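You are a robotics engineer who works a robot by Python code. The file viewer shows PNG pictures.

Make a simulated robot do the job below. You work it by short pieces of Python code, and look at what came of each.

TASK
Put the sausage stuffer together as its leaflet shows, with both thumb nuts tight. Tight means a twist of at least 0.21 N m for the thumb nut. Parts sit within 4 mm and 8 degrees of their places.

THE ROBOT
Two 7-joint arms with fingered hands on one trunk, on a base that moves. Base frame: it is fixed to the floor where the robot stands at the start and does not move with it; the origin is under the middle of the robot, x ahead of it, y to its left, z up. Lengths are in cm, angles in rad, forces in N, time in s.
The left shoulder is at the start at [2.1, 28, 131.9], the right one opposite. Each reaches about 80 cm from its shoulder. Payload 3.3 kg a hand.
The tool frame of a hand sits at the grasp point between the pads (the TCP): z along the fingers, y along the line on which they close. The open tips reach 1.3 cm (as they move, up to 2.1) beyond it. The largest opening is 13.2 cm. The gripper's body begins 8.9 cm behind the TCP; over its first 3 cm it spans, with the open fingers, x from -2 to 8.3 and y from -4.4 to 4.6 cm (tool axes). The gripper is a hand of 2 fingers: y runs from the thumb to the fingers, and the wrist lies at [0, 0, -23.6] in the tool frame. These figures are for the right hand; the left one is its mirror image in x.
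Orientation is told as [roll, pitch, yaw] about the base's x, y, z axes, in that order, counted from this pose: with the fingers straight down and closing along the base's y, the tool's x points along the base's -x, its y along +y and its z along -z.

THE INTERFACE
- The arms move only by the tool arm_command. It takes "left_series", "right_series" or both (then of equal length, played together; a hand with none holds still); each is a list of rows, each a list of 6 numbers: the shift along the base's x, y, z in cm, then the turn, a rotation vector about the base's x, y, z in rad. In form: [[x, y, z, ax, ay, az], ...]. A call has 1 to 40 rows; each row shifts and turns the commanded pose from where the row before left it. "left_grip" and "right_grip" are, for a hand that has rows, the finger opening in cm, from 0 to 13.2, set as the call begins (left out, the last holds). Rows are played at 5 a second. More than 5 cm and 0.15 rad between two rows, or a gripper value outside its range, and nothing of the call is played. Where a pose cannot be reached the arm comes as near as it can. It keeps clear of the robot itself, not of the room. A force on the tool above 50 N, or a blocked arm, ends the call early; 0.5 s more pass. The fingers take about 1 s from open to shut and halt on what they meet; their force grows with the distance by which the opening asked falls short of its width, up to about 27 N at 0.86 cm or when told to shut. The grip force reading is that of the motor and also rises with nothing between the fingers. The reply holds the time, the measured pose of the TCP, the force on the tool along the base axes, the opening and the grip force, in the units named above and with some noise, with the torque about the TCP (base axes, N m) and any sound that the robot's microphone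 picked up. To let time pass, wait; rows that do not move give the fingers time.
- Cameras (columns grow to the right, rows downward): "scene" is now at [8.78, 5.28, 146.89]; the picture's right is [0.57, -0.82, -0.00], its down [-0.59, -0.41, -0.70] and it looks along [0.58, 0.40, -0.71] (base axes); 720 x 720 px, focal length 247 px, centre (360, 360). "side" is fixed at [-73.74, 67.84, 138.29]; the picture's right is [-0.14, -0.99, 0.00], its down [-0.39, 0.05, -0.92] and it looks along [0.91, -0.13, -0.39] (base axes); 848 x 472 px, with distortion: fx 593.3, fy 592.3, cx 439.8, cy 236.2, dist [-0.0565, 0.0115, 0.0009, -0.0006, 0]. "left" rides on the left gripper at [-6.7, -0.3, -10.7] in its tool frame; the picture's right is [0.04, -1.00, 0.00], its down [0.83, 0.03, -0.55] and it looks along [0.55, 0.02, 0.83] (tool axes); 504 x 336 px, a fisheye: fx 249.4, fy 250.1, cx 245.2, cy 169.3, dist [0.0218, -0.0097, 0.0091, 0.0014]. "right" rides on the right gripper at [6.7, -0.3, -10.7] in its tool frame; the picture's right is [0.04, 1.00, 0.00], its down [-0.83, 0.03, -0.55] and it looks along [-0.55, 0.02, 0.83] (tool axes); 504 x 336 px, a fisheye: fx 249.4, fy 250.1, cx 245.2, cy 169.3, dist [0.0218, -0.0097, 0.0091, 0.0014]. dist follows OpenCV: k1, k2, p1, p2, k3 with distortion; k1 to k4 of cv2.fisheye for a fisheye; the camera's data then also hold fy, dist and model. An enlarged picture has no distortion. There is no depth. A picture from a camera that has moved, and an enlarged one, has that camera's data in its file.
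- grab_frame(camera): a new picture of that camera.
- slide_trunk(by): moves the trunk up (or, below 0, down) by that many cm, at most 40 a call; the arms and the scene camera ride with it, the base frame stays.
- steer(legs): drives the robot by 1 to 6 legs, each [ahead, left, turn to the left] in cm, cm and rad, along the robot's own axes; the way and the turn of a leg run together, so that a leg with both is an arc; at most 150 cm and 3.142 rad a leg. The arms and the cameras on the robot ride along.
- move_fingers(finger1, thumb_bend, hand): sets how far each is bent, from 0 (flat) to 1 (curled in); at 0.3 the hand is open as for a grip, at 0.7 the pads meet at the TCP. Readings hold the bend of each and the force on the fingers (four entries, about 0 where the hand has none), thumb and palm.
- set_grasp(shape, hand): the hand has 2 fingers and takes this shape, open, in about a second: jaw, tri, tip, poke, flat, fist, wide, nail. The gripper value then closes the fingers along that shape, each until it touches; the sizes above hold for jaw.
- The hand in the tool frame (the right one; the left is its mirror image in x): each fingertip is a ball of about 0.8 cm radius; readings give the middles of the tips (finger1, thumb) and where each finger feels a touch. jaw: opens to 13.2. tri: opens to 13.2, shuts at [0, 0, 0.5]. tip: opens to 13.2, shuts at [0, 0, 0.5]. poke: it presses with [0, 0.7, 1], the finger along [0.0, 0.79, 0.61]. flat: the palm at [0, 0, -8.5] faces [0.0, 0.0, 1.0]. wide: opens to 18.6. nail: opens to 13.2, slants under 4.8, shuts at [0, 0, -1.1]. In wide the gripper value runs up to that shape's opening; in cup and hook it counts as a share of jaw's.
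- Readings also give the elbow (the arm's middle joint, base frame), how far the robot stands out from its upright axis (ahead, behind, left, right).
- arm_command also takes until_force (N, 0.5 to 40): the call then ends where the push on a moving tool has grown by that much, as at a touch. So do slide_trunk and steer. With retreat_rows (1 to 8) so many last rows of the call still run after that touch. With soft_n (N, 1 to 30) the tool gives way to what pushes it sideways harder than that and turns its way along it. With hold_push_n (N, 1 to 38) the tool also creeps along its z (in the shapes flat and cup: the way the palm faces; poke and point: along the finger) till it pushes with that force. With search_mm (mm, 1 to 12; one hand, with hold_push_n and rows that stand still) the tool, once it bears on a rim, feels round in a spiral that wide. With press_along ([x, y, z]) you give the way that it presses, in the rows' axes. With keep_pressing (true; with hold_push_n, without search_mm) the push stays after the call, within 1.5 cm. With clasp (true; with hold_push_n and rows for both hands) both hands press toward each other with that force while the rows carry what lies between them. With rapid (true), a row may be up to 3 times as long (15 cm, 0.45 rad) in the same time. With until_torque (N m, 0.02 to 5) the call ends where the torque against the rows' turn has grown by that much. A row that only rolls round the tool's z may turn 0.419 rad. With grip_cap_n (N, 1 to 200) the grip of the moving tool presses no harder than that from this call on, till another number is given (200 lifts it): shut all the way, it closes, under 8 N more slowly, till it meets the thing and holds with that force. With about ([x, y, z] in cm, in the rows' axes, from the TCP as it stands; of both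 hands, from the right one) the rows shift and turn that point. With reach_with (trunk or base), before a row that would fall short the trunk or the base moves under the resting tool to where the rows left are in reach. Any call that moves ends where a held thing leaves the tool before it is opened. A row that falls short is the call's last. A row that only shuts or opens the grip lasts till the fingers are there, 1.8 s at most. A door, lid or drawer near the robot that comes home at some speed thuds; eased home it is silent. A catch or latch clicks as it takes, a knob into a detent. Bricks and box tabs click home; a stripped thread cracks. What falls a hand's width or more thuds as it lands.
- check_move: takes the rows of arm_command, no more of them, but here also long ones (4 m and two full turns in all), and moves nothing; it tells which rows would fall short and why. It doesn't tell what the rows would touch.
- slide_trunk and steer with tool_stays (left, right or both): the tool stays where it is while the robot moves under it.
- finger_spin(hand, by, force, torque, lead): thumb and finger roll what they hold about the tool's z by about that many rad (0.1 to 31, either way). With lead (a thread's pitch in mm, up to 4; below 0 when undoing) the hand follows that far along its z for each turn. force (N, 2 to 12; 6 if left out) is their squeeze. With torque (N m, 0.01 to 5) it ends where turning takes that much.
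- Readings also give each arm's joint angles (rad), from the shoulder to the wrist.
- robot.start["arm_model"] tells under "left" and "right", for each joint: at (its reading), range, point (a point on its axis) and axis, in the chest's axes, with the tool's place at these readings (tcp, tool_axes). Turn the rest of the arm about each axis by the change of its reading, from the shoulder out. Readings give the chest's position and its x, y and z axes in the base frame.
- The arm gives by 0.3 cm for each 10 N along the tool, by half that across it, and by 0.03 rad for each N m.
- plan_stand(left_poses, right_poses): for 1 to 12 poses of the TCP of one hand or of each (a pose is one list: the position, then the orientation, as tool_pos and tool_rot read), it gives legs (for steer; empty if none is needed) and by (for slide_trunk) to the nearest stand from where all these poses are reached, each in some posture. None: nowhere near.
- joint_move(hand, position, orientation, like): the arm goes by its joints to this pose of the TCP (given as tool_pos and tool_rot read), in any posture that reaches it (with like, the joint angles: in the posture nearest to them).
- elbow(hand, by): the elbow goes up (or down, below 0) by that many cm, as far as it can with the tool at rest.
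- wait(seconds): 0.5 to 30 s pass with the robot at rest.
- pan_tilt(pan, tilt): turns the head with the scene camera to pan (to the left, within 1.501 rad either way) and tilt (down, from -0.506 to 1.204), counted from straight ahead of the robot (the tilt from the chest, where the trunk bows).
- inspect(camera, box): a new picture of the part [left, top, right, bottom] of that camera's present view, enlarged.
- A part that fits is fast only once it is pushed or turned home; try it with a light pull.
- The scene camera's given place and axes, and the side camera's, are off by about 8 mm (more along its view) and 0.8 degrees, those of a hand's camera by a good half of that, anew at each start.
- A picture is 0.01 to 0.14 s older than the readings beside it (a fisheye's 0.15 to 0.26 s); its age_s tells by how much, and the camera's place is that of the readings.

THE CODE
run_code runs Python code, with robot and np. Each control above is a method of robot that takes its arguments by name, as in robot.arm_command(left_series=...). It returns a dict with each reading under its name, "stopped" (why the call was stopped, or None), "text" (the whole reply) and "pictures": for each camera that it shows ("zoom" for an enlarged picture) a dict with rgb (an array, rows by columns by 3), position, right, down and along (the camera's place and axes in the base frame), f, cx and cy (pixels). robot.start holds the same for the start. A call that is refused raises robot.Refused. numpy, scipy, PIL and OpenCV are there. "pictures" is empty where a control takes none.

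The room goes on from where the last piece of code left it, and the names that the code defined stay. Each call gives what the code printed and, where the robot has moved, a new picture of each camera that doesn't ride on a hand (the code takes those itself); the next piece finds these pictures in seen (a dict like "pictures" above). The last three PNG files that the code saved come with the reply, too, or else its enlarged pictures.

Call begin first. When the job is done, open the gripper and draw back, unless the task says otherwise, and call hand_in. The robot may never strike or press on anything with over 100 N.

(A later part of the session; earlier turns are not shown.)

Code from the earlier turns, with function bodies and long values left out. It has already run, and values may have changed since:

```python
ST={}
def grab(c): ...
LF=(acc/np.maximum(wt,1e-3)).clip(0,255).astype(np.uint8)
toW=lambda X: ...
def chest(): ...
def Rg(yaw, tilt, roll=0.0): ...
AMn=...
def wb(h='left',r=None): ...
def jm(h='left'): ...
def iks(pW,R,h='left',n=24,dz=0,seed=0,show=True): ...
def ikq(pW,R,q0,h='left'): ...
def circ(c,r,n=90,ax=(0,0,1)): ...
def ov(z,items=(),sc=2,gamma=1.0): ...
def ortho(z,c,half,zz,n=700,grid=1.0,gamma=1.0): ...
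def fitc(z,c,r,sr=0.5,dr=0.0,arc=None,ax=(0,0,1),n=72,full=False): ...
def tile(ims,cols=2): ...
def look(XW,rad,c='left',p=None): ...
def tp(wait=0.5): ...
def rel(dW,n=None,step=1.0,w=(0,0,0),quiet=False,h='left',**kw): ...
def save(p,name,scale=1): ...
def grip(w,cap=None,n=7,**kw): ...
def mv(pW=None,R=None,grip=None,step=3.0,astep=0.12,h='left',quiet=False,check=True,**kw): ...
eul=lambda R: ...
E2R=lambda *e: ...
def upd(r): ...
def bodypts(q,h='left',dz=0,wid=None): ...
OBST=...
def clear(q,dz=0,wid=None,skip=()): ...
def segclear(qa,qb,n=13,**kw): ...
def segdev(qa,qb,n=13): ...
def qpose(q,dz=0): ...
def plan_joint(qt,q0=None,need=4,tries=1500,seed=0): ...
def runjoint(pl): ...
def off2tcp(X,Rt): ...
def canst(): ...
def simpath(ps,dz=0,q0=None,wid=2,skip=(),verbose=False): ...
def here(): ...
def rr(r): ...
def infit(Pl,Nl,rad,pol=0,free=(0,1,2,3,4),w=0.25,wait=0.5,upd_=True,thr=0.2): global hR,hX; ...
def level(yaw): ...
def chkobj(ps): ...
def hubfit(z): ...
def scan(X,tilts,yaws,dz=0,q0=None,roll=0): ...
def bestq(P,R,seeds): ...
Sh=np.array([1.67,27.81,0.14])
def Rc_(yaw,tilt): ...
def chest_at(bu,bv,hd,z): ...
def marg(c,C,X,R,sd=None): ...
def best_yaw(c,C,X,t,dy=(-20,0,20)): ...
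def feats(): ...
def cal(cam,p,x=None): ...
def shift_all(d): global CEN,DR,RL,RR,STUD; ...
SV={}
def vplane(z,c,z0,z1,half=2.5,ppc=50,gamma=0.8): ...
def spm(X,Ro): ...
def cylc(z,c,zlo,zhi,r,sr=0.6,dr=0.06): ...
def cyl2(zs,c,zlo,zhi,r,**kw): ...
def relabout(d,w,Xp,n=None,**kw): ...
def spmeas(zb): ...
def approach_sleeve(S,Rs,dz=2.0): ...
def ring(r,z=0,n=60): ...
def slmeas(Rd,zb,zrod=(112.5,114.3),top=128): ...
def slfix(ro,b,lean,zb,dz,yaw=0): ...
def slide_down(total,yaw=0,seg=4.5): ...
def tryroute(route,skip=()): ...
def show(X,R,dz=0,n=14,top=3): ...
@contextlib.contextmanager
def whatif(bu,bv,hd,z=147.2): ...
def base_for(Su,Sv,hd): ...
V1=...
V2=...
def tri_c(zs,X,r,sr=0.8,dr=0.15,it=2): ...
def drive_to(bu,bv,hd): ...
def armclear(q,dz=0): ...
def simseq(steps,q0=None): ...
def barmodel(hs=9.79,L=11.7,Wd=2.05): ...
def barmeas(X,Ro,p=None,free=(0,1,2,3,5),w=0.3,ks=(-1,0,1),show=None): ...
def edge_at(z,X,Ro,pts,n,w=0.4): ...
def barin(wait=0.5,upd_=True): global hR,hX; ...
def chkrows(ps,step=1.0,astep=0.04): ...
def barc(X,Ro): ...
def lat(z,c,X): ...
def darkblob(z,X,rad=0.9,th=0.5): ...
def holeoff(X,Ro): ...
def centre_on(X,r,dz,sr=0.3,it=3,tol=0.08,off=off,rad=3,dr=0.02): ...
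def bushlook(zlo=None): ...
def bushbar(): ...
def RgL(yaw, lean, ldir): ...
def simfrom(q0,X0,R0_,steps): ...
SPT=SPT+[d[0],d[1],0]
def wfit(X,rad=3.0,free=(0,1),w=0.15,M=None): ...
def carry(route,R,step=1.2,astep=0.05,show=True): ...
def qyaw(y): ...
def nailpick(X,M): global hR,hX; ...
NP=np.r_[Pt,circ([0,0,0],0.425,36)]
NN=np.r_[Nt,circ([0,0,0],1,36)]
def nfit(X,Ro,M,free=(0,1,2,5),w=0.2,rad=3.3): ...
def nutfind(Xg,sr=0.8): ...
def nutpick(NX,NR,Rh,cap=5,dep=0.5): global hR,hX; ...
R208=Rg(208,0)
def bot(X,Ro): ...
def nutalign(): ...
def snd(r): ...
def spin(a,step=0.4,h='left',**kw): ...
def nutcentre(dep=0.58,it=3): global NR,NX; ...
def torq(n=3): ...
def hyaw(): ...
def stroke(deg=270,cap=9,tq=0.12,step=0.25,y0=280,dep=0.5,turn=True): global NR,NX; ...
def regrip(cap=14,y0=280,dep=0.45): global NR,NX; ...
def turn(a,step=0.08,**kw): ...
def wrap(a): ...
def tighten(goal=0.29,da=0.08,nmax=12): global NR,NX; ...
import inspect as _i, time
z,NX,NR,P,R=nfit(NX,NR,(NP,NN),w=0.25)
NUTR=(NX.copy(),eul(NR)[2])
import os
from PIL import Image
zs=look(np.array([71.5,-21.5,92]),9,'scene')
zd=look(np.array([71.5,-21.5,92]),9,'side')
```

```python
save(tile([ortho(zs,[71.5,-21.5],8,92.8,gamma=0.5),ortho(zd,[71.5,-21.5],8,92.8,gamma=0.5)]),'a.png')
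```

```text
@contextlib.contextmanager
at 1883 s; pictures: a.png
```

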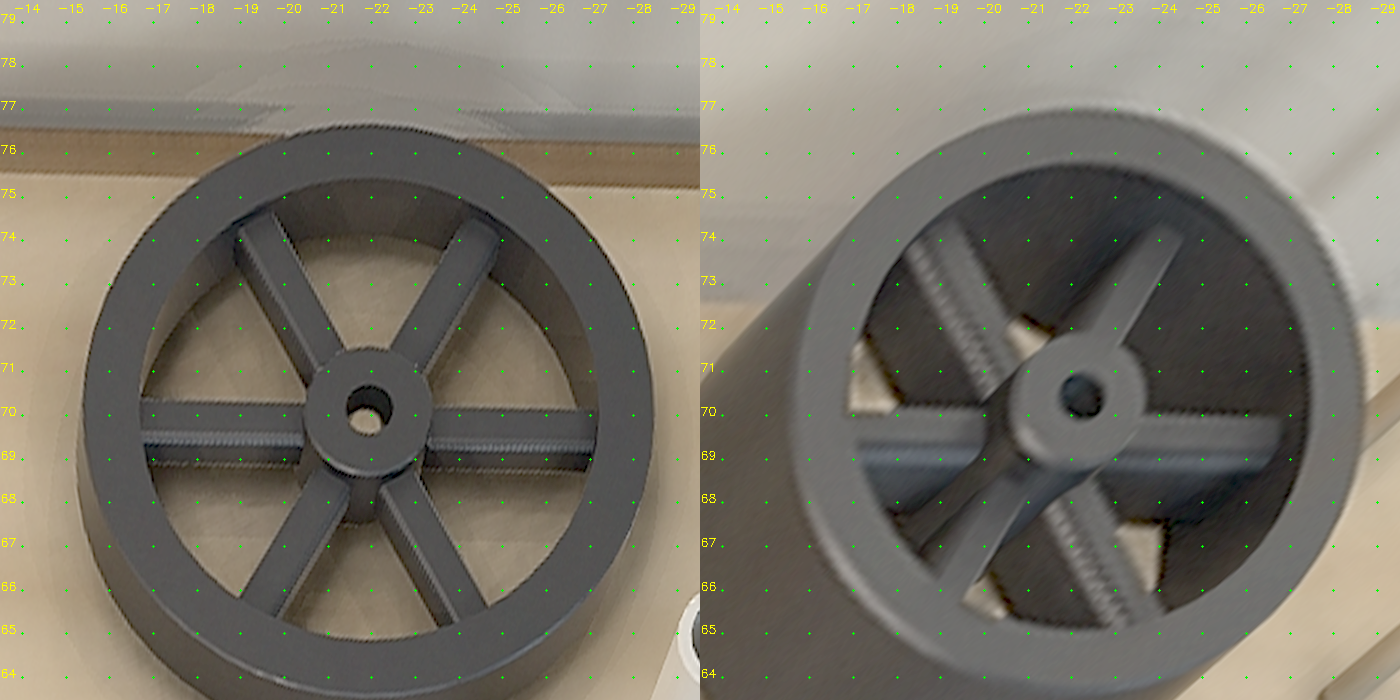

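```python
WC=np.array([70.1,-21.9,92.2])
print(AMn['left']['rg'].round(2).tolist())
for st in [(-1.2,-24.4,-0.547),(-3.13,-10.69,-0.803),(0.5,-24,-0.55),(0,-19,-0.7)]:
  with whatif(*st):
    c,C=chest();print('stand',st,'shoulder',toW(c+C@Sh))
    for dz in (0,-8,-16):
        o=iks(WC,Rg(-30,32),dz=dz,n=14,show=False);print('  pick dz',dz,[(round(m,2),q.round(2).tolist(),el.round(0).tolist()) for m,q,el in o[:2]])
    o=iks(np.array([57.9,30.6,127.3]),Rg(31,32),n=14,show=False);print('  place',[(round(m,2),q.round(2).tolist(),el.round(0).tolist(),clear(q,skip=tuple(OBST))) for m,q,el in o[:2]])
```

```text
[[-1.15, 2.97], [-0.4, 2.57], [-2.57, 2.57], [0.03, 2.51], [-1.47, 1.47], [-2.01, 2.01], [-3.0, 3.0]]
stand (-1.2, -24.4, -0.547) shoulder [ 14.69  -1.52 147.34]
  pick dz 0 []
  pick dz -8 [(np.float64(0.61), [0.67, 0.21, 0.13, 0.74, -0.28, -0.86, 1.65], [35.0, -6.0, 119.0]), (np.float64(0.6), [0.81, 0.43, -0.54, 0.63, -0.58, -0.56, 2.41], [39.0, -3.0, 123.0])]
  pick dz -16 [(np.float64(0.56), [0.75, 0.45, -0.22, 0.97, -0.82, -0.91, 2.44], [38.0, -2.0, 114.0]), (np.float64(0.49), [0.65, 0.09, 0.32, 1.11, -0.14, -1.22, 1.39], [33.0, -9.0, 110.0])]
  place [(np.float64(0.59), [2.19, 0.57, 1.68, 1.62, 0.88, -0.04, -1.24], [40.0, 4.0, 161.0], (9.2, 'shelf')), (np.float64(0.51), [0.55, 2.06, -0.91, 1.62, -0.9, -0.05, -2.21], [25.0, 24.0, 158.0], (9.3, 'shelf'))]
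stand (-3.13, -10.69, -0.803) shoulder [ 18.04   7.42 147.34]
  pick dz 0 []
  pick dz -8 [(np.float64(0.65), [0.68, 0.25, 0.11, 0.71, -0.13, -0.85, 1.76], [37.0, -2.0, 119.0]), (np.float64(0.59), [0.77, 0.43, -0.38, 0.63, -0.45, -0.69, 2.4], [40.0, 0.0, 122.0])]
  pick dz -16 [(np.float64(0.63), [0.64, 0.23, 0.19, 1.07, -0.18, -1.18, 1.76], [37.0, -1.0, 110.0]), (np.float64(0.6), [0.7, 0.44, -0.1, 0.99, -0.64, -1.04, 2.41], [40.0, 2.0, 113.0])]
  place [(np.float64(0.48), [2.22, 0.48, 1.55, 2.04, 0.88, -0.17, -1.29], [43.0, 4.0, 162.0], (8.0, 'shelf')), (np.float64(0.29), [0.72, 2.28, -1.11, 2.03, -0.98, -0.19, -1.83], [28.0, 31.0, 161.0], (8.5, 'shelf'))]
stand (0.5, -24, -0.55) shoulder [ 16.46  -1.16 147.34]
  pick dz 0 []
  pick dz -8 [(np.float64(0.6), [0.58, 0.2, 0.12, 0.9, -0.31, -0.92, 1.72], [35.0, -5.0, 117.0]), (np.float64(0.59), [0.7, 0.44, -0.44, 0.82, -0.59, -0.68, 2.41], [39.0, -2.0, 120.0])]
  pick dz -16 [(np.float64(0.57), [0.58, 0.17, 0.23, 1.19, -0.45, -1.22, 1.79], [35.0, -6.0, 109.0]), (np.float64(0.57), [0.67, 0.42, -0.12, 1.1, -0.85, -1.0, 2.44], [39.0, -1.0, 112.0])]
  place [(np.float64(0.59), [2.22, 0.55, 1.66, 1.72, 0.87, -0.06, -1.32], [42.0, 4.0, 161.0], (9.0, 'shelf')), (np.float64(0.47), [0.65, 2.1, -0.99, 1.71, -0.91, -0.08, -2.19], [25.0, 25.0, 158.0], (9.2, 'shelf'))]
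stand (0, -19, -0.7) shoulder [ 19.19   1.19 147.34]
  pick dz 0 [(np.float64(0.4), [0.65, 0.22, 0.16, 0.43, -0.13, -0.55, 1.6], [38.0, -6.0, 127.0]), (np.float64(0.39), [0.73, 0.08, 0.77, 0.42, 0.16, -0.54, 0.86], [38.0, -9.0, 127.0])]
  pick dz -8 [(np.float64(0.64), [0.48, 0.24, 0.18, 1.04, -0.28, -0.98, 1.79], [36.0, -3.0, 116.0]), (np.float64(0.59), [0.55, 0.48, -0.24, 0.99, -0.56, -0.81, 2.41], [40.0, 1.0, 118.0])]
  pick dz -16 [(np.float64(0.59), [0.5, 0.19, 0.3, 1.32, -0.39, -1.28, 1.8], [36.0, -4.0, 108.0]), (np.float64(0.58), [0.55, 0.41, 0.07, 1.23, -0.82, -1.12, 2.42], [39.0, -0.0, 110.0])]
  place [(np.float64(0.6), [2.32, 0.59, 1.54, 1.91, 0.87, -0.12, -1.42], [44.0, 5.0, 163.0], (7.3, 'shelf')), (np.float64(0.3), [0.86, 2.27, -1.2, 1.9, -0.95, -0.14, -2.09], [26.0, 27.0, 159.0], (8.9, 'shelf'))]
at 1883 s; pictures: none, as the robot has not moved
```

```python
with whatif(-1.2,-24.4,-0.547):
  for tl in (32,40,48):
    print('tilt',tl)
    o=iks(WC,Rg(-30,tl),dz=-8,n=14,show=False);o=[x for x in o if 1.0<x[1][6]<2.2]
    q=o[0][1];print(q)
    simfrom(q,WC,Rg(-30,tl),[(WC+[0,0,6],Rg(-30,tl),-8),(WC+[-8,6,14],Rg(-25,tl),0),(np.array([56,0,118]),Rg(0,tl),0),(np.array([56,15,128]),Rg(20,tl),0),(np.array([57.9,30.6,128]),Rg(31,tl),0),(np.array([57.9,30.6,123.6]),Rg(31,tl),0)])
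```

```text
tilt 32
[ 0.67  0.21  0.13  0.74 -0.28 -0.86  1.65]
[ 70.1 -21.9  98.2] [ 0.64  0.2   0.2   1.02 -0.38 -1.11  1.72] m 0.60 (6.6, 'nzK') elbow [ 34.  -6. 118.]
[ 62.1 -15.9 106.2] [ 0.3   0.12  0.4   1.58 -0.66 -1.31  1.94] m 0.52 (10.7, 'nzK') elbow [ 27.  -3. 121.]
[ 56   0 118] [ 0.27  0.01  0.72  2.21 -0.2  -1.87  1.54] m 0.13 (20.8, 'counter') elbow [ 24.  -5. 120.]
[ 56  15 128] [ 0.39  0.45  0.86  2.15 -0.   -2.01  1.52] X (20.7, 'counter') elbow [ 32.   5. 125.]
[ 57.9  30.6 128. ] [ 0.4   0.69  1.1   1.69 -0.   -1.92  1.42] X (12.9, 'spindle') elbow [ 33.  11. 129.]
[ 57.9  30.6 123.6] [ 0.34  0.6   1.15  1.68  0.   -1.81  1.41] m 0.10 (9.1, 'spindle') elbow [ 32.  10. 127.]
tilt 40
[ 0.54  0.21  0.14  0.88 -0.29 -0.73  1.68]
[ 70.1 -21.9  98.2] [ 0.52  0.2   0.2   1.14 -0.39 -0.97  1.75] m 0.60 (5.7, 'counter') elbow [ 32.  -5. 116.]
[ 62.1 -15.9 106.2] [ 0.17  0.17  0.33  1.66 -0.56 -1.12  1.97] m 0.57 (10.2, 'nzK') elbow [ 24.  -0. 120.]
[ 56   0 118] [ 0.29 -0.17  0.91  2.28 -0.44 -1.69  1.55] m 0.18 (20.7, 'counter') elbow [ 22.  -9. 120.]
[ 56  15 128] [ 0.31  0.36  0.89  2.25  0.01 -2.01  1.5 ] X (20.7, 'counter') elbow [ 30.   4. 123.]
[ 57.9  30.6 128. ] [ 0.36  0.59  1.16  1.83  0.01 -1.81  1.38] m 0.01 (12.7, 'spindle') elbow [ 32.   9. 126.]
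[ 57.9  30.6 123.6] [ 0.31  0.49  1.2   1.81  0.01 -1.69  1.36] m 0.22 (9.2, 'spindle') elbow [ 30.   8. 124.]
tilt 48
[ 0.45  0.2   0.16  0.94 -0.27 -0.56  1.65]
[ 70.1 -21.9  98.2] [ 0.42  0.2   0.2   1.22 -0.35 -0.8   1.74] m 0.60 (4.2, 'counter') elbow [ 30.  -3. 114.]
[ 62.1 -15.9 106.2] [ 0.06  0.19  0.27  1.7  -0.4  -0.91  1.91] m 0.59 (9.7, 'nzK') elbow [ 22.   2. 119.]
[ 56   0 118] [ 0.45 -0.37  1.27  2.32 -0.84 -1.47  1.56] m 0.04 (19.2, 'counter') elbow [ 22. -15. 122.]
[ 56  15 128] [ 0.27  0.23  0.96  2.34 -0.04 -1.85  1.48] m 0.08 (20.7, 'counter') elbow [ 27.   1. 121.]
[ 57.9  30.6 128. ] [ 0.35  0.47  1.21  1.93  0.02 -1.67  1.32] m 0.18 (12.4, 'spindle') elbow [ 31.   7. 124.]
[ 57.9  30.6 123.6] [ 0.33  0.37  1.26  1.9   0.01 -1.53  1.28] m 0.36 (9.3, 'spindle') elbow [ 29.   5. 123.]
at 1883 s; pictures: none, as the robot has not moved
```

```python
route=[((50,18,119),R208),((47,8,115),R208),((47,0,113),R208)]
simseq([(np.array(x),R,0) for x,R in route])
if chkrows([(np.array(x),R) for x,R in route],2,0.1): carry(route,R208,step=2,astep=0.1)
o=iks(np.array([52,-6,111.]),Rg(-20,44),n=20)
```

```text
[ 50  18 119] 0 [ 0.36  2.11 -0.89  2.03 -0.94  0.26  1.5 ] m 0.46 (9.4, 'spindle') elbow [ 35.23  27.6  160.13]
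[ 47   8 115] 0 [-0.17  2.   -0.35  2.21 -0.9   0.05  1.91] m 0.30 (13.8, 'spindle') elbow [ 40.95  22.81 157.8 ]
[ 47   0 113] 0 [-0.78  2.1   0.25  2.14 -0.88  0.02  2.14] m 0.31 (17.1, 'bar0') elbow [ 45.07  15.51 156.22]
16 rows: every row is in reach
t 1884.2 W [ 50.04  17.91 119.01] roll,tilt,yaw [  -0.29   -0.4  -152.35] F [-0.1 -0.4 -0.3] M [-0.04  0.04  0.04] w 4.03 gf 0.2 stop: None
q [ 0.54  2.05 -0.93  2.04 -1.1   0.21  1.48] margin [1.69 0.51 1.64 0.47 0.37 1.79 1.52] elbow [ 34.67  29.3  157.89] chest z 147.17
t 1886.3 W [ 46.9    8.04 115.01] roll,tilt,yaw [   0.06    0.29 -151.89] F [-0.3  0.3 -0.2] M [ 0.   -0.02  0.01] w 4.03 gf 0.1 stop: None
q [ 0.3   1.74 -0.52  2.21 -1.3   0.    1.87] margin [1.45 0.83 2.04 0.31 0.17 2.   1.14] elbow [ 40.31  26.61 151.04] chest z 147.15
t 1888.3 W [ 47.     0.1  113.04] roll,tilt,yaw [   0.17    0.17 -151.78] F [ 0.3  0.6 -0.7] M [-0.01  0.03 -0.01] w 4.03 gf 0.0 stop: None
q [-0.81  2.03  0.34  2.15 -0.96 -0.01  2.13] margin [0.35 0.53 2.23 0.36 0.5  2.   0.87] elbow [ 45.29  16.51 155.19] chest z 147.5
  m 0.20 [-0.32  0.13  0.11  2.31  0.51 -1.25  1.48] elbow [ 16.86  14.84 119.39]
  m 0.20 [ 1.12  1.31 -1.84  2.31 -0.53 -1.25 -2.27] elbow [ 44.35  20.06 142.6 ]
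  m 0.20 [ 0.61  1.33 -1.28  2.31 -0.5  -1.26 -2.44] elbow [ 42.66  22.12 140.34]
  m 0.20 [ 0.12  1.28 -0.74  2.31 -0.44 -1.26 -2.64] elbow [ 40.47  23.95 137.79]
  m 0.20 [-0.41  0.55 -0.05  2.31  0.28 -1.27  2.16] elbow [ 24.42  23.15 123.72]
at 1888 s; pictures: scene, side
```

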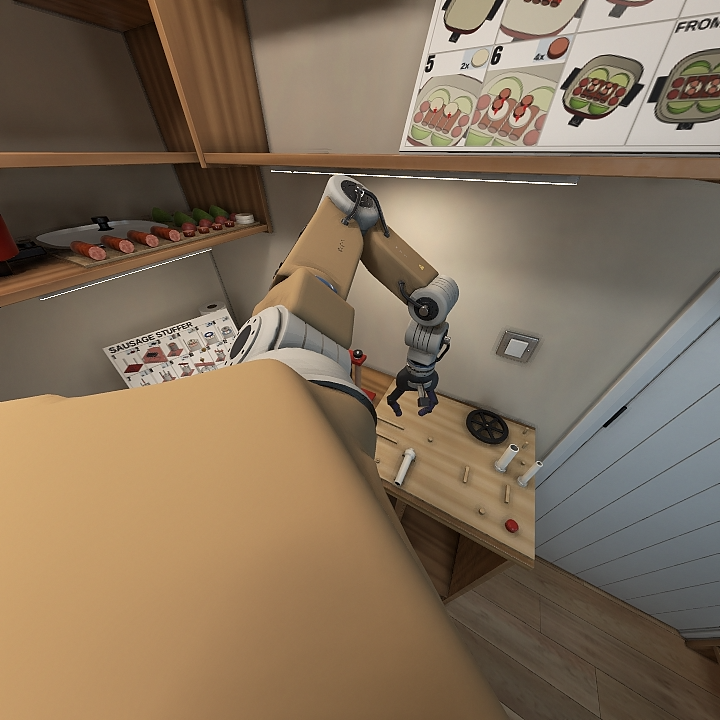

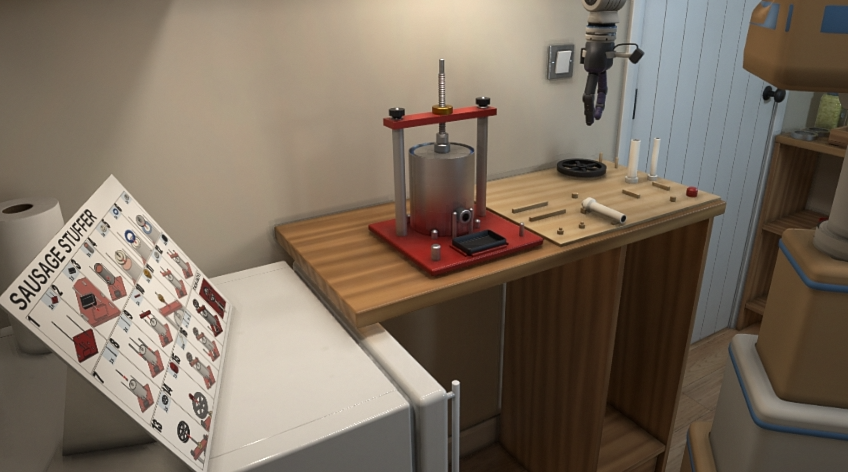

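```python
qt,e,m=ikq(np.array([55,-8,109.]),Rg(-25,44),np.array([0.05,0.2,0.2,2.0,0,-1.2,1.7]));print(qt,e,m,clear(qt))
q0=np.array(ST['left_joint angles']);print(segclear(q0,qt),segdev(q0,qt))
pl=plan_joint(qt,need=5);print(pl)
if pl:
    a=q0
    for q in pl: print(qpose(q)[0],segclear(a,q),segdev(a,q));a=q
```

```text
[-0.26  0.2   0.34  2.14 -0.35 -1.16  2.14] 1.3564562560595838e-14 0.36930015508596803 (13.4, 'counter')
(6.6, 'shelf') (np.float64(8.416732169903593), np.float64(0.0))
[array([-0.26,  0.2 ,  0.34,  2.14, -0.35, -1.16,  2.14])]
[ 55.  -8. 109.] (6.6, 'shelf') (np.float64(8.416732169903593), np.float64(0.0))
at 1888 s; pictures: none, as the robot has not moved
```

```python
runjoint(pl)
print(clear(np.array(ST['left_joint angles'])))
# where the hand would be during/after the drive
x,y,h=ST['robot x, y, heading'];bw=toW([x,y,0]);hw=h-0.424;print(bw,hw)
Xh=here()[0];tb=np.array([-2.6,-25,0]);print(Xh+tb-bw, tb+E2R(0,0,np.degrees(-0.547-hw))@(Xh-bw))
print('right hand',toW(ST['right_tool_pos']),toW(ST['right_elbow']), {k:v for k,v in ST.items() if 'stand' in k})
```

```text
t 1892.3 W [ 55.35  -8.01 108.59] roll,tilt,yaw [  0.34  43.95 -25.1 ] F [-0.1 -0.4 -1.8] M [-0.02 -0.    0.01] w 4.03 gf 0.1 stop: None
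q [-0.25  0.17  0.36  2.15 -0.34 -1.17  2.09] margin [0.9  0.57 2.21 0.37 1.12 0.84 0.91] elbow [ 19.8   14.49 118.99] chest z 147.17
(13.3, 'counter')
[ -3.13 -10.69   0.  ] -0.8049999999999999
[ 55.88 -22.32 108.59] [ 53.26  -7.49 108.59]
right hand [ -4.06 -56.75 122.8 ] [-28.07 -59.4  152.87] {'stands out': [41.4, 28.0, 49.1, 58.3]}
at 1892 s; pictures: scene, side
```

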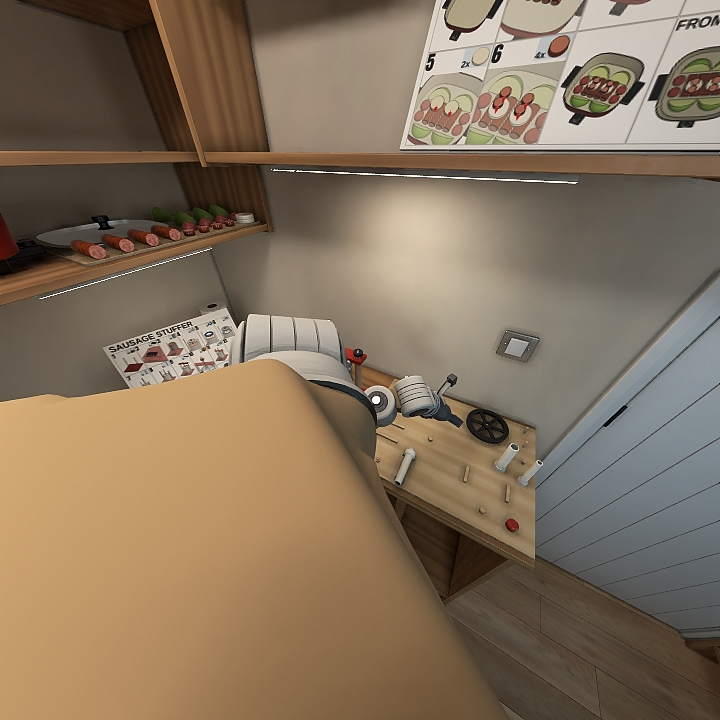

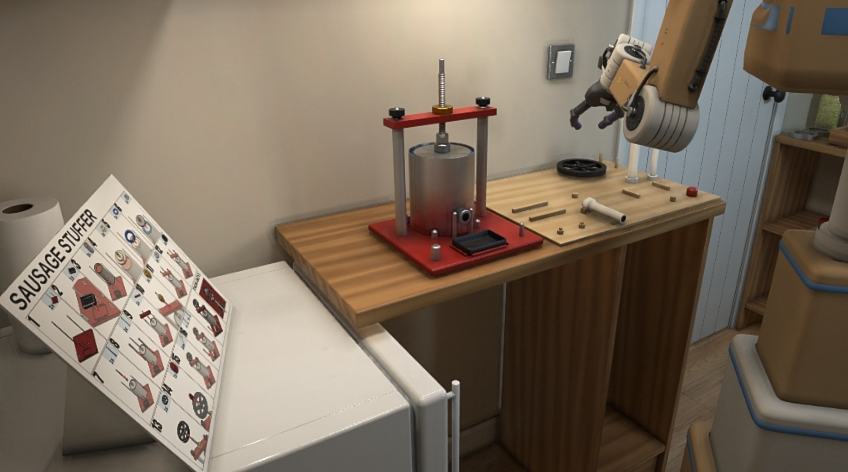

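```python
drive_to(-2.4,-24.4,-0.547)
upd(robot.pan_tilt(pan=1.1,tilt=0.7))
jm()
```

```text
[[10.384452285106592, -8.979198991074737, 0.0], [0.0, 0.0, 0.2579999999999999]]
None [ -2.6  -23.91   0.  ] -0.546
t 1894.9 W [ 53.05  -6.53 108.7 ] roll,tilt,yaw [  0.06  44.   -10.14] F [ 0.6 -0.1  0.8] M [ 0.01  0.01 -0.03] w 4.03 gf 0.0 stop: None
shoulder [ 13.47  -1.37 147.34]
q [-0.25  0.16  0.37  2.15 -0.36 -1.17  2.1 ] margin [0.91 0.56 2.2  0.37 1.11 0.84 0.91] elbow [ 13.05   5.88 118.83] chest z 147.19
at 1896 s; pictures: scene, side
```

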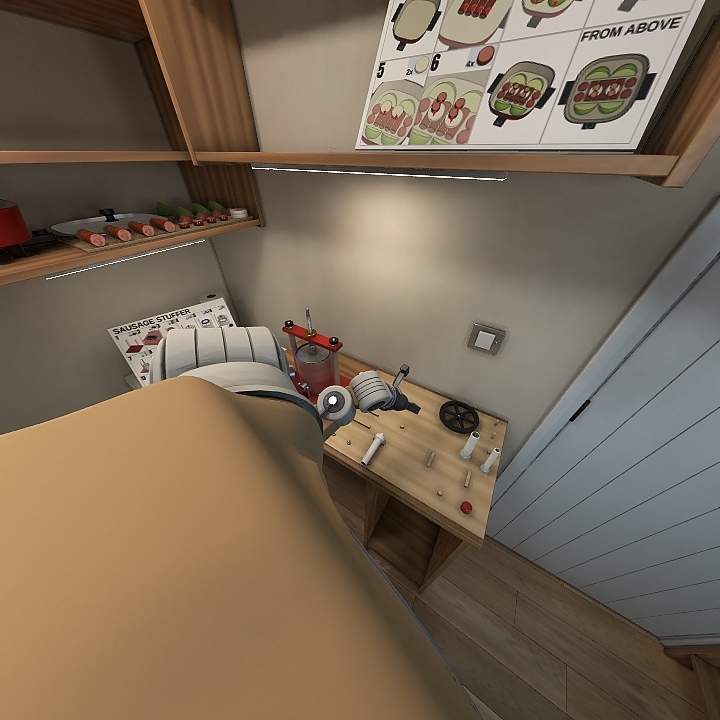

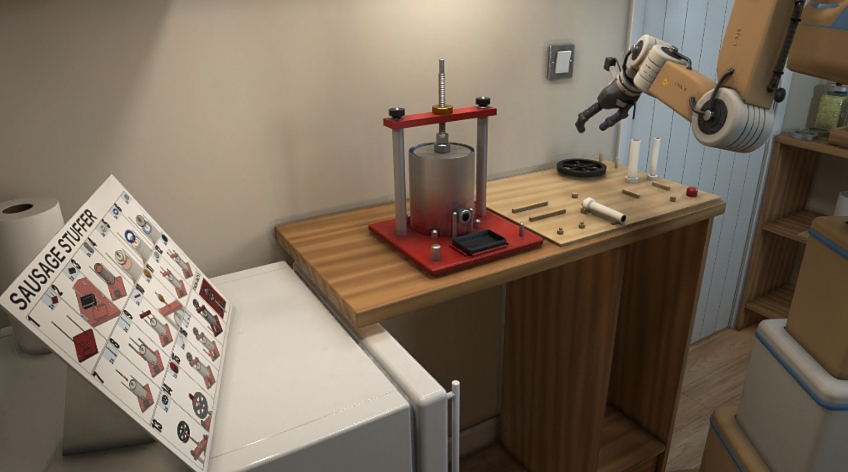

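```python
TL=45
rt=[(np.array([62,-2,114.]),Rg(-5,TL)),(np.array([64,12,124.]),Rg(15,TL)),(np.array([62,22,128.5]),Rg(27,TL)),(np.array([57.9,30.6,128.5]),Rg(31,TL))]
simseq([(x,R,0) for x,R in rt]+[(np.array([57.9,30.6,123.6]),Rg(31,TL),0)])
chkrows(rt,2,0.1)
```

```text
[ 62.  -2. 114.] 0 [ 0.15  0.2   0.69  1.92 -0.89 -1.28  2.3 ] m 0.41 (18.4, 'bar0') elbow [ 22.93   1.79 119.83]
[ 64.  12. 124.] 0 [ 0.48  0.26  1.    1.92 -0.76 -1.65  2.02] m 0.36 (16.8, 'rodR') elbow [ 30.58  -0.18 123.61]
[ 62.   22.  128.5] 0 [ 0.46  0.46  1.03  1.89 -0.47 -1.74  1.87] m 0.27 (15.4, 'spindle') elbow [ 31.95   5.16 125.6 ]
[ 57.9  30.6 128.5] 0 [ 0.43  0.53  1.25  1.85 -0.32 -1.72  1.57] m 0.27 (12.9, 'spindle') elbow [ 31.58   7.54 126.14]
[ 57.9  30.6 123.6] 0 [ 0.34  0.44  1.27  1.82 -0.26 -1.57  1.54] m 0.31 (9.3, 'spindle') elbow [ 29.09   6.48 123.87]
26 rows: every row is in reach
at 1896 s; pictures: scene, side
```

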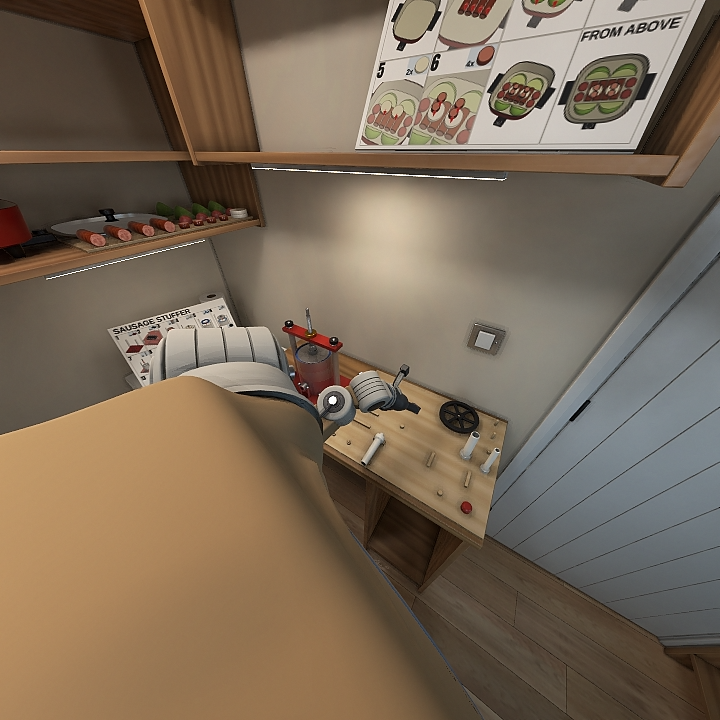

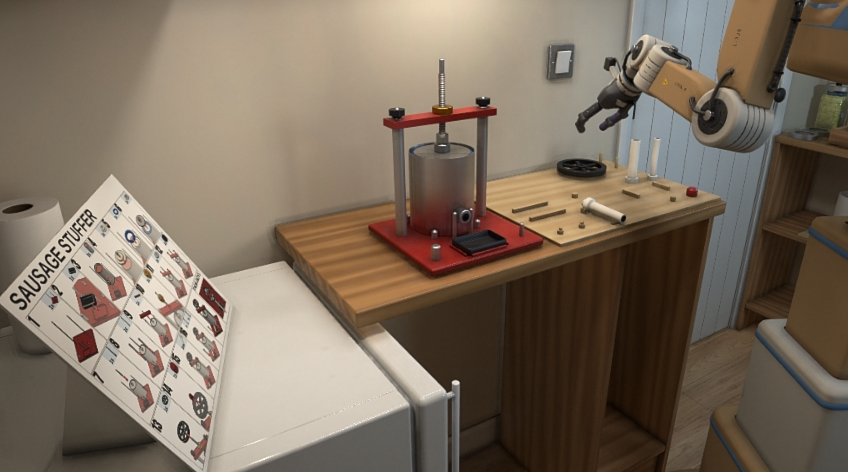

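```python
carry(rt,None,step=2.2,astep=0.1)
P,R=tp(0.5)
zt1=look(np.array([57.9,30.6,125.45]),3);zt2=look(np.array([57.9,30.6,124]),5,'side');zt3=look(np.array([57.9,30.6,124]),5,'scene')
print(SPT,P)
save(tile([ortho(zt1,[57.9,30.6],2,125.45,n=500,grid=0.5),zt1['rgb']]),'a.png');save(tile([zt2['rgb'],zt3['rgb']]),'b.png')
```

```text
t 1897.8 W [ 62.1   -2.06 113.91] roll,tilt,yaw [ 0.11 44.86 -5.21] F [-0.  -0.3  0. ] M [0.   0.   0.03] w 4.03 gf 0.0 stop: None
q [ 0.18  0.12  0.75  1.94 -0.82 -1.32  2.13] margin [1.34 0.52 1.81 0.57 0.64 0.68 0.87] elbow [ 22.7   -0.48 119.33] chest z 147.07
t 1900.4 W [ 63.91  12.02 123.9 ] roll,tilt,yaw [-0.23 45.32 15.36] F [ 0.4 -0.2 -0.7] M [-0.03  0.   -0.01] w 4.03 gf 0.0 stop: None
q [ 0.5   0.24  1.04  1.95 -0.83 -1.66  2.03] margin [1.65 0.64 1.52 0.57 0.63 0.35 0.97] elbow [ 30.8   -0.69 123.54] chest z 147.1
t 1902.1 W [ 61.98  21.91 128.48] roll,tilt,yaw [-0.17 44.75 26.99] F [-0.3  0.3 -0.6] M [0.01 0.02 0.03] w 4.03 gf 0.1 stop: None
q [ 0.58  0.43  1.14  1.88 -0.82 -1.78  2.02] margin [1.73 0.84 1.42 0.64 0.65 0.22 0.98] elbow [ 33.91   3.57 126.63] chest z 147.25
t 1904.2 W [ 57.97  30.76 128.57] roll,tilt,yaw [ 0.34 44.75 30.77] F [-0.5  0.8 -0.5] M [ 0.01 -0.01 -0.01] w 4.03 gf 0.0 stop: None
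q [ 0.58  0.54  1.38  1.83 -0.8  -1.76  1.82] margin [1.73 0.94 1.19 0.69 0.67 0.24 1.18] elbow [ 33.95   6.83 127.9 ] chest z 147.25
[ 58.02  30.66 125.45] [ 57.9   30.69 128.61]
at 1905 s; pictures: scene, side, a.png, b.png
```

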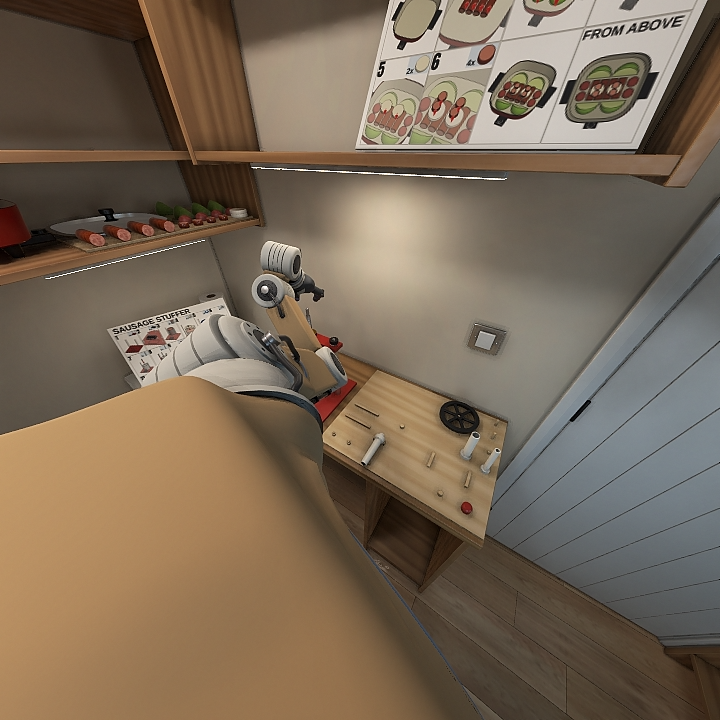

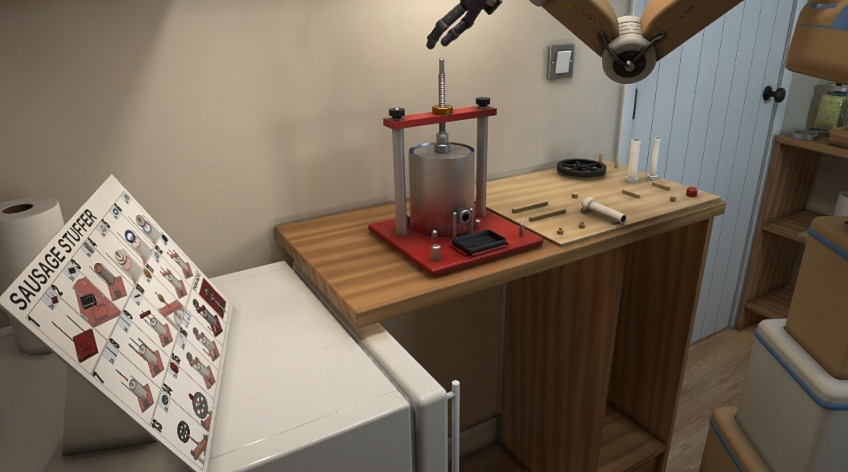

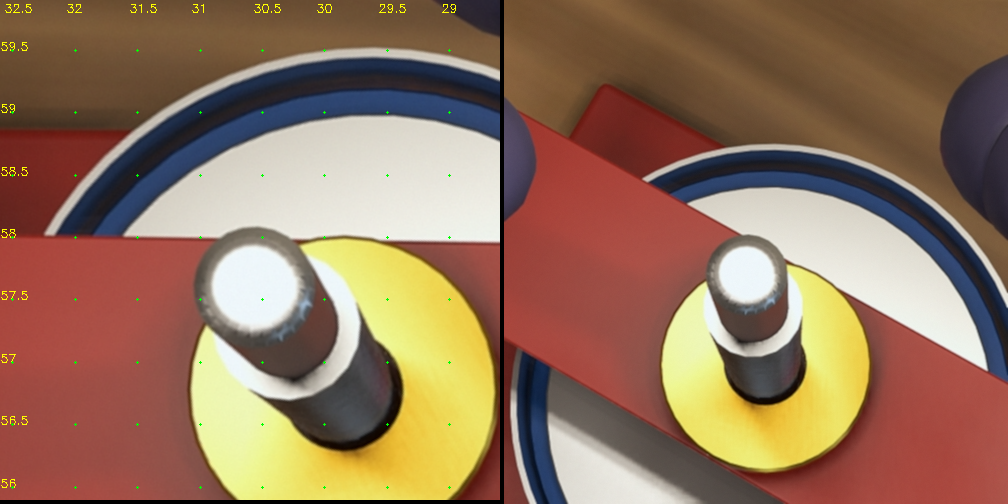

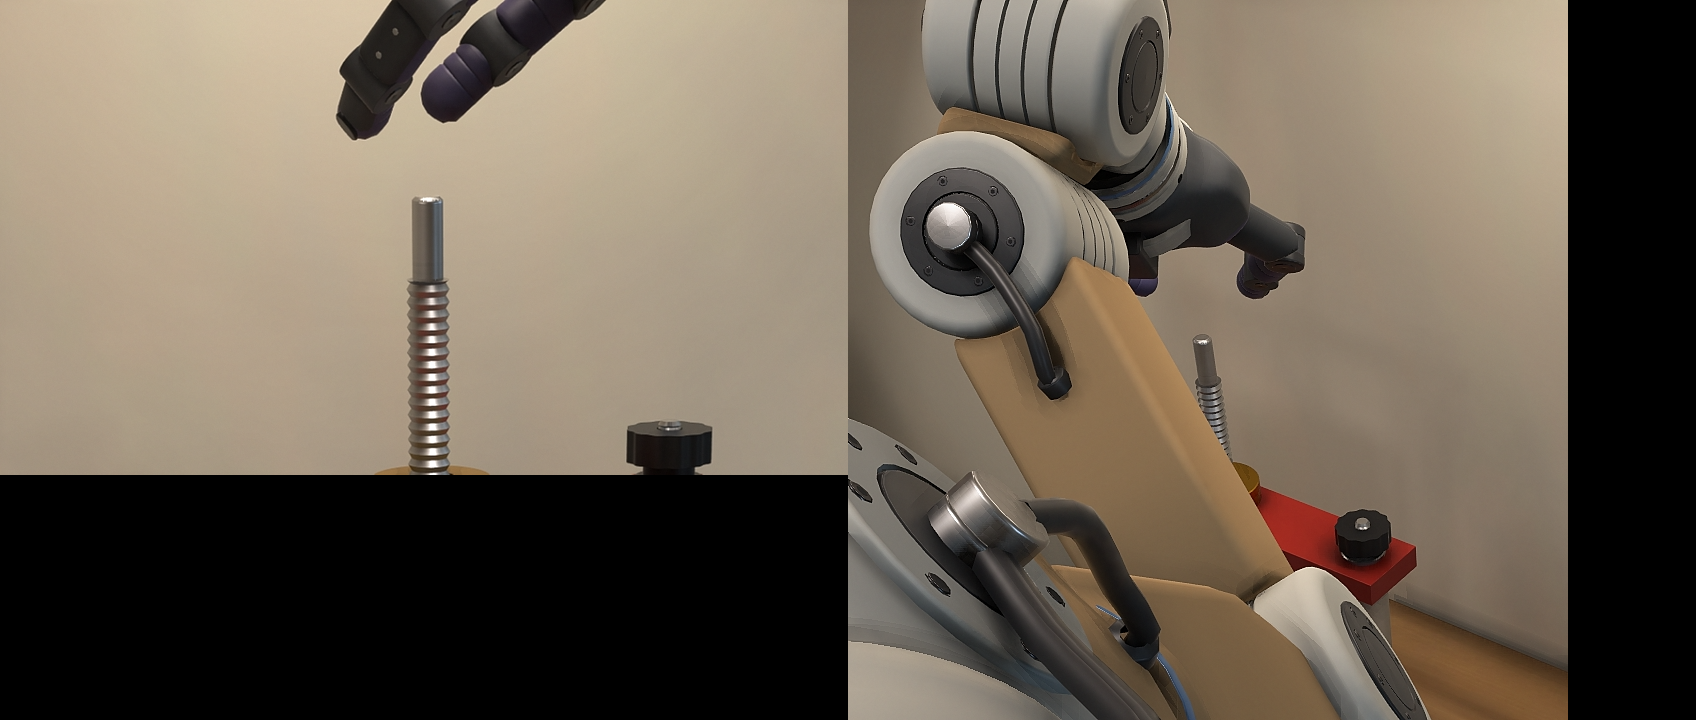

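```python
c1=fitc(zt1,[57.63,30.57,125.45],0.35,sr=0.15,dr=0.06);c2=fitc(zt1,[57.63,30.57,116.4],2.0,sr=0.5,dr=0.1);print(c1,c2)
p=grab('left')
zl=look(np.array([57.7,40.4,117]),3,p=p);zr=look(np.array([57.6,20.7,117]),3,p=p)
print(fitc(zl,[57.7,40.4,117.3],0.28,sr=0.4,dr=0.05),fitc(zr,[57.6,20.7,117.3],0.28,sr=0.4,dr=0.05))
save(tile([ov(zt1,[circ(c1[0],c1[1],40),circ(c2[0],c2[1],60)],sc=1),zl['rgb'],zr['rgb']],3),'a.png')
SPT=np.r_[c1[0][:2],125.45]
carry(rt[-2::-1],None,step=2.5,astep=0.1)
```

```text
(array([ 57.59,  30.56, 125.45]), 0.352, 60) (array([ 57.59,  30.53, 116.4 ]), 1.942, 52)
(array([ 57.7,  40.4, 117.3]), 0.302, 62) (array([ 57.54,  20.86, 117.3 ]), 0.307, 72)
t 1906.1 W [ 61.83  21.94 128.51] roll,tilt,yaw [-0.29 45.21 27.44] F [-0.3 -0.3 -0.2] M [ 0.02 -0.01  0.  ] w 4.03 gf 0.1 stop: None
q [ 0.57  0.43  1.14  1.9  -0.81 -1.78  2.03] margin [1.72 0.83 1.42 0.62 0.65 0.22 0.97] elbow [ 33.52   3.26 126.21] chest z 147.2
t 1908.3 W [ 64.26  12.25 124.2 ] roll,tilt,yaw [ 0.46 44.92 14.9 ] F [ 0.2 -0.4 -1.1] M [-0.01 -0.01 -0.02] w 4.03 gf 0.1 stop: None
q [ 0.52  0.25  1.05  1.93 -0.87 -1.68  2.05] margin [1.68 0.65 1.52 0.58 0.59 0.33 0.95] elbow [ 31.62  -0.88 123.93] chest z 147.14
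t 1910.4 W [ 62.12  -2.26 113.62] roll,tilt,yaw [ 0.06 45.21 -4.93] F [-0.6  0.3  0.6] M [-0.01  0.    0.01] w 4.03 gf 0.0 stop: None
q [ 0.15  0.15  0.7   1.94 -0.79 -1.29  2.17] margin [1.3  0.55 1.87 0.57 0.68 0.71 0.83] elbow [ 22.52   0.95 119.32] chest z 147.19
at 1910 s; pictures: scene, side, a.png
```

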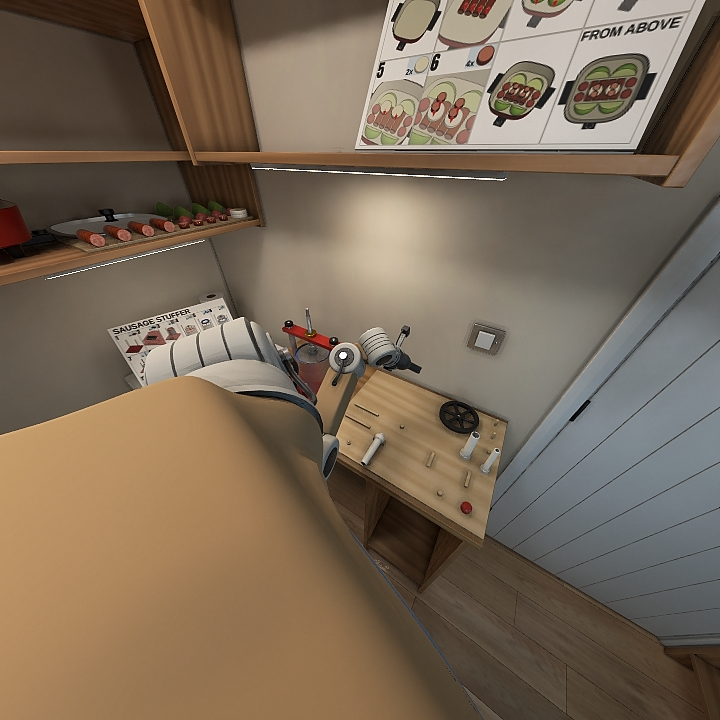

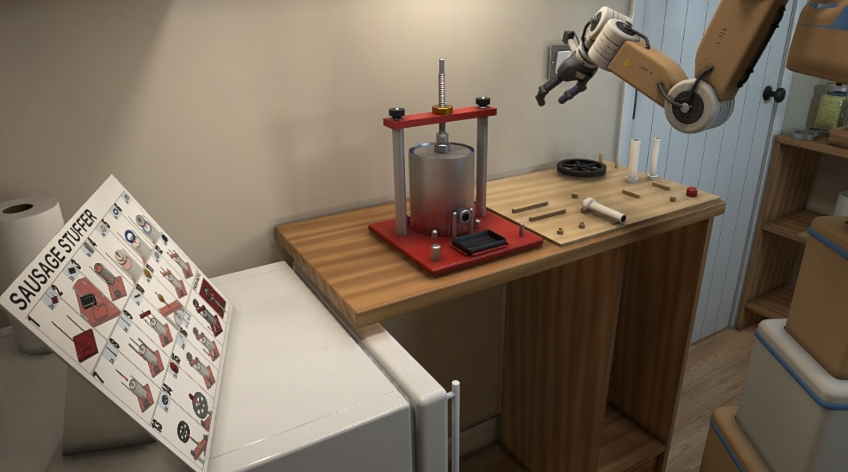

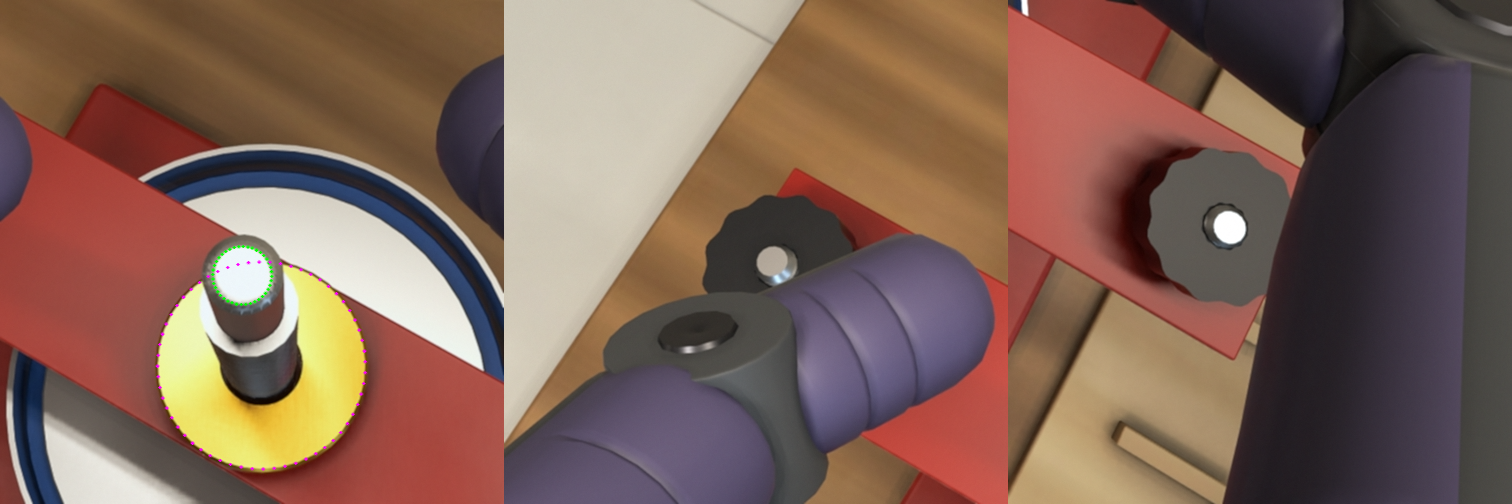

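```python
shift_all([-0.14,0.08])
upd(robot.set_grasp(shape='wide',hand='left'));grip(15.5,cap=200)
r=upd(robot.slide_trunk(by=-9));wb('left',r);jm()
Rw=Rg(-30,TL)
simseq([(np.array([66,-15,105.]),Rg(-25,TL),0),(np.array([70,-21.9,100.]),Rw,0),(np.array([70,-21.9,92.]),Rw,0)])
qg,e,m=ikq(np.array([70,-21.9,92.]),Rw,np.array([0.54,0.21,0.14,0.88,-0.29,-0.73,1.68]));X_,r_=bodypts(qg,wid=15.5)
for k in ('nzK','nzT'):
    c,rad,top=OBST[k];print(k,(np.hypot(np.maximum(np.linalg.norm(X_[:,:2]-c,axis=1)-rad,0),np.maximum(X_[:,2]-top,0))-r_).round(1))
print(X_.round(1))
```

```text
t 1913.4 W [ 62.15  -2.27 113.64] roll,tilt,yaw [-0.29 45.26 -5.04] F [ 0.3 -0.1  0.5] M [-0.02 -0.    0.02] w 15.46 gf 0.0 stop: None
  fingers [0.1, 0.1, 0.0, 0.0, 0.0, 0.0] [[-0.02, 8.53, -0.16], [0.0, -8.58, -0.18]]
t 1915.1 W [ 61.85  -2.29 105.07] roll,tilt,yaw [-0.34 45.21 -5.1 ] F [ 0.8 -0.  -0.6] M [ 0.01 -0.    0.01] w 15.46 gf 0.1 stop: None
q [ 0.25 -0.09  0.75  1.99 -0.13 -1.36  1.34] margin [1.4  0.31 1.81 0.53 1.34 0.65 1.66] elbow [ 21.37  -6.84 110.55] chest z 138.13
[ 66. -15. 105.] 0 [ 0.39  0.11  0.55  1.65 -0.75 -1.23  1.9 ] m 0.33 (13.1, 'counter') elbow [ 27.25  -4.14 112.56]
[ 70.  -21.9 100. ] 0 [ 0.5   0.23  0.19  1.22 -0.44 -0.93  1.82] m 0.57 (9.6, 'nzK') elbow [ 31.02  -3.56 114.9 ]
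[ 70.  -21.9  92. ] 0 [ 0.52  0.23  0.11  0.89 -0.3  -0.62  1.72] m 0.64 (3.6, 'counter') elbow [ 31.35  -3.97 115.19]
nzK [18.4  5.6 17.8  2.3  9.2  4.2  8.6  8.   6.1  7.8  9.4 14.3 29.9 26.  20.4]
nzT [24.2  8.4 23.9  6.1 15.7 10.7 14.3 14.2 12.6 14.  14.9 19.2 32.9 29.5 24.5]
[[ 74.6 -14.6  91.6]
 [ 66.  -29.5  91.6]
 [ 72.1 -12.6  94.8]
 [ 63.  -28.4  94.8]
 [ 64.8 -16.   99.4]
 [ 62.3 -20.4  99.4]
 [ 67.1 -20.2 104.9]
 [ 64.5 -18.7 104. ]
 [ 60.8 -16.6 102.6]
 [ 58.4 -15.2 105.4]
 [ 55.5 -13.5 108.7]
 [ 49.7  -9.7 109.8]
 [ 31.1  -4.4 115.1]
 [ 37.3  -6.1 113.3]
 [ 43.4  -7.9 111.6]]
at 1915 s; pictures: scene, side
```

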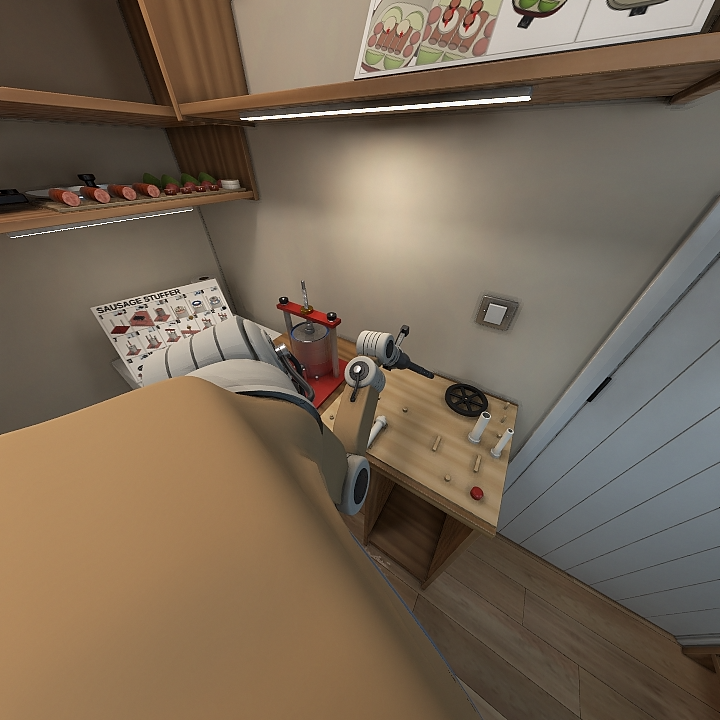

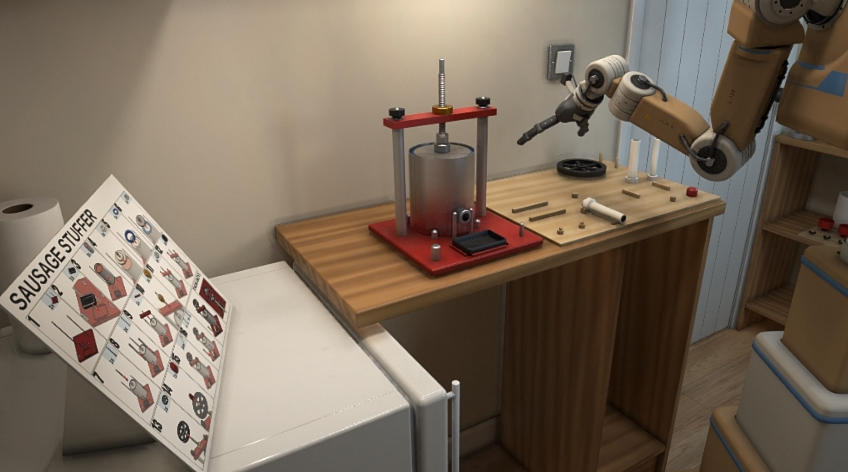

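```python
carry([(np.array([66,-14,105.]),Rg(-25,TL)),(np.array([70,-21.9,104.]),Rw)],None,step=2,astep=0.08)
P,R=tp(0.5);pw1=grab('left');zw1=look(np.array([70,-21.9,92.8]),8,p=pw1)
mv(np.array([70,-21.9,98.]),Rw,step=1,until_force=4)
P,R=tp(0.5);pw2=grab('left');zw2=look(np.array([70,-21.9,92.8]),8,p=pw2)
save(tile([ortho(zw1,[70,-21.9],8,92.8,gamma=0.6),ortho(zw2,[70,-21.9],8,92.8,gamma=0.6)]),'a.png');save(pw2,'b.png',2)
```

```text
t 1917.0 W [ 66.08 -14.06 104.77] roll,tilt,yaw [  0.23  44.86 -25.21] F [ 0.4  0.1 -0.1] M [ 0.03 -0.01  0.  ] w 15.46 gf 0.0 stop: None
q [ 0.46 -0.12  0.71  1.71 -0.26 -1.33  1.2 ] margin [1.61 0.28 1.86 0.8  1.2  0.68 1.8 ] elbow [ 25.18 -10.25 113.11] chest z 138.13
t 1919.2 W [ 70.01 -21.88 104.09] roll,tilt,yaw [ -0.29  45.03 -29.68] F [ 0.3 -0.5 -0.3] M [0. 0. 0.] w 15.46 gf 0.0 stop: None
q [ 0.57 -0.04  0.49  1.4  -0.13 -1.18  1.23] margin [1.72 0.36 2.08 1.11 1.33 0.83 1.77] elbow [ 28.98 -10.39 115.18] chest z 138.07
t 1922.6 W [ 69.9  -21.73  97.79] roll,tilt,yaw [  0.4   45.09 -30.48] F [ 0.  -0.4 -0.5] M [0.   0.   0.04] w 15.46 gf 0.0 stop: None
at 1923 s; pictures: scene, side, a.png, b.png
```

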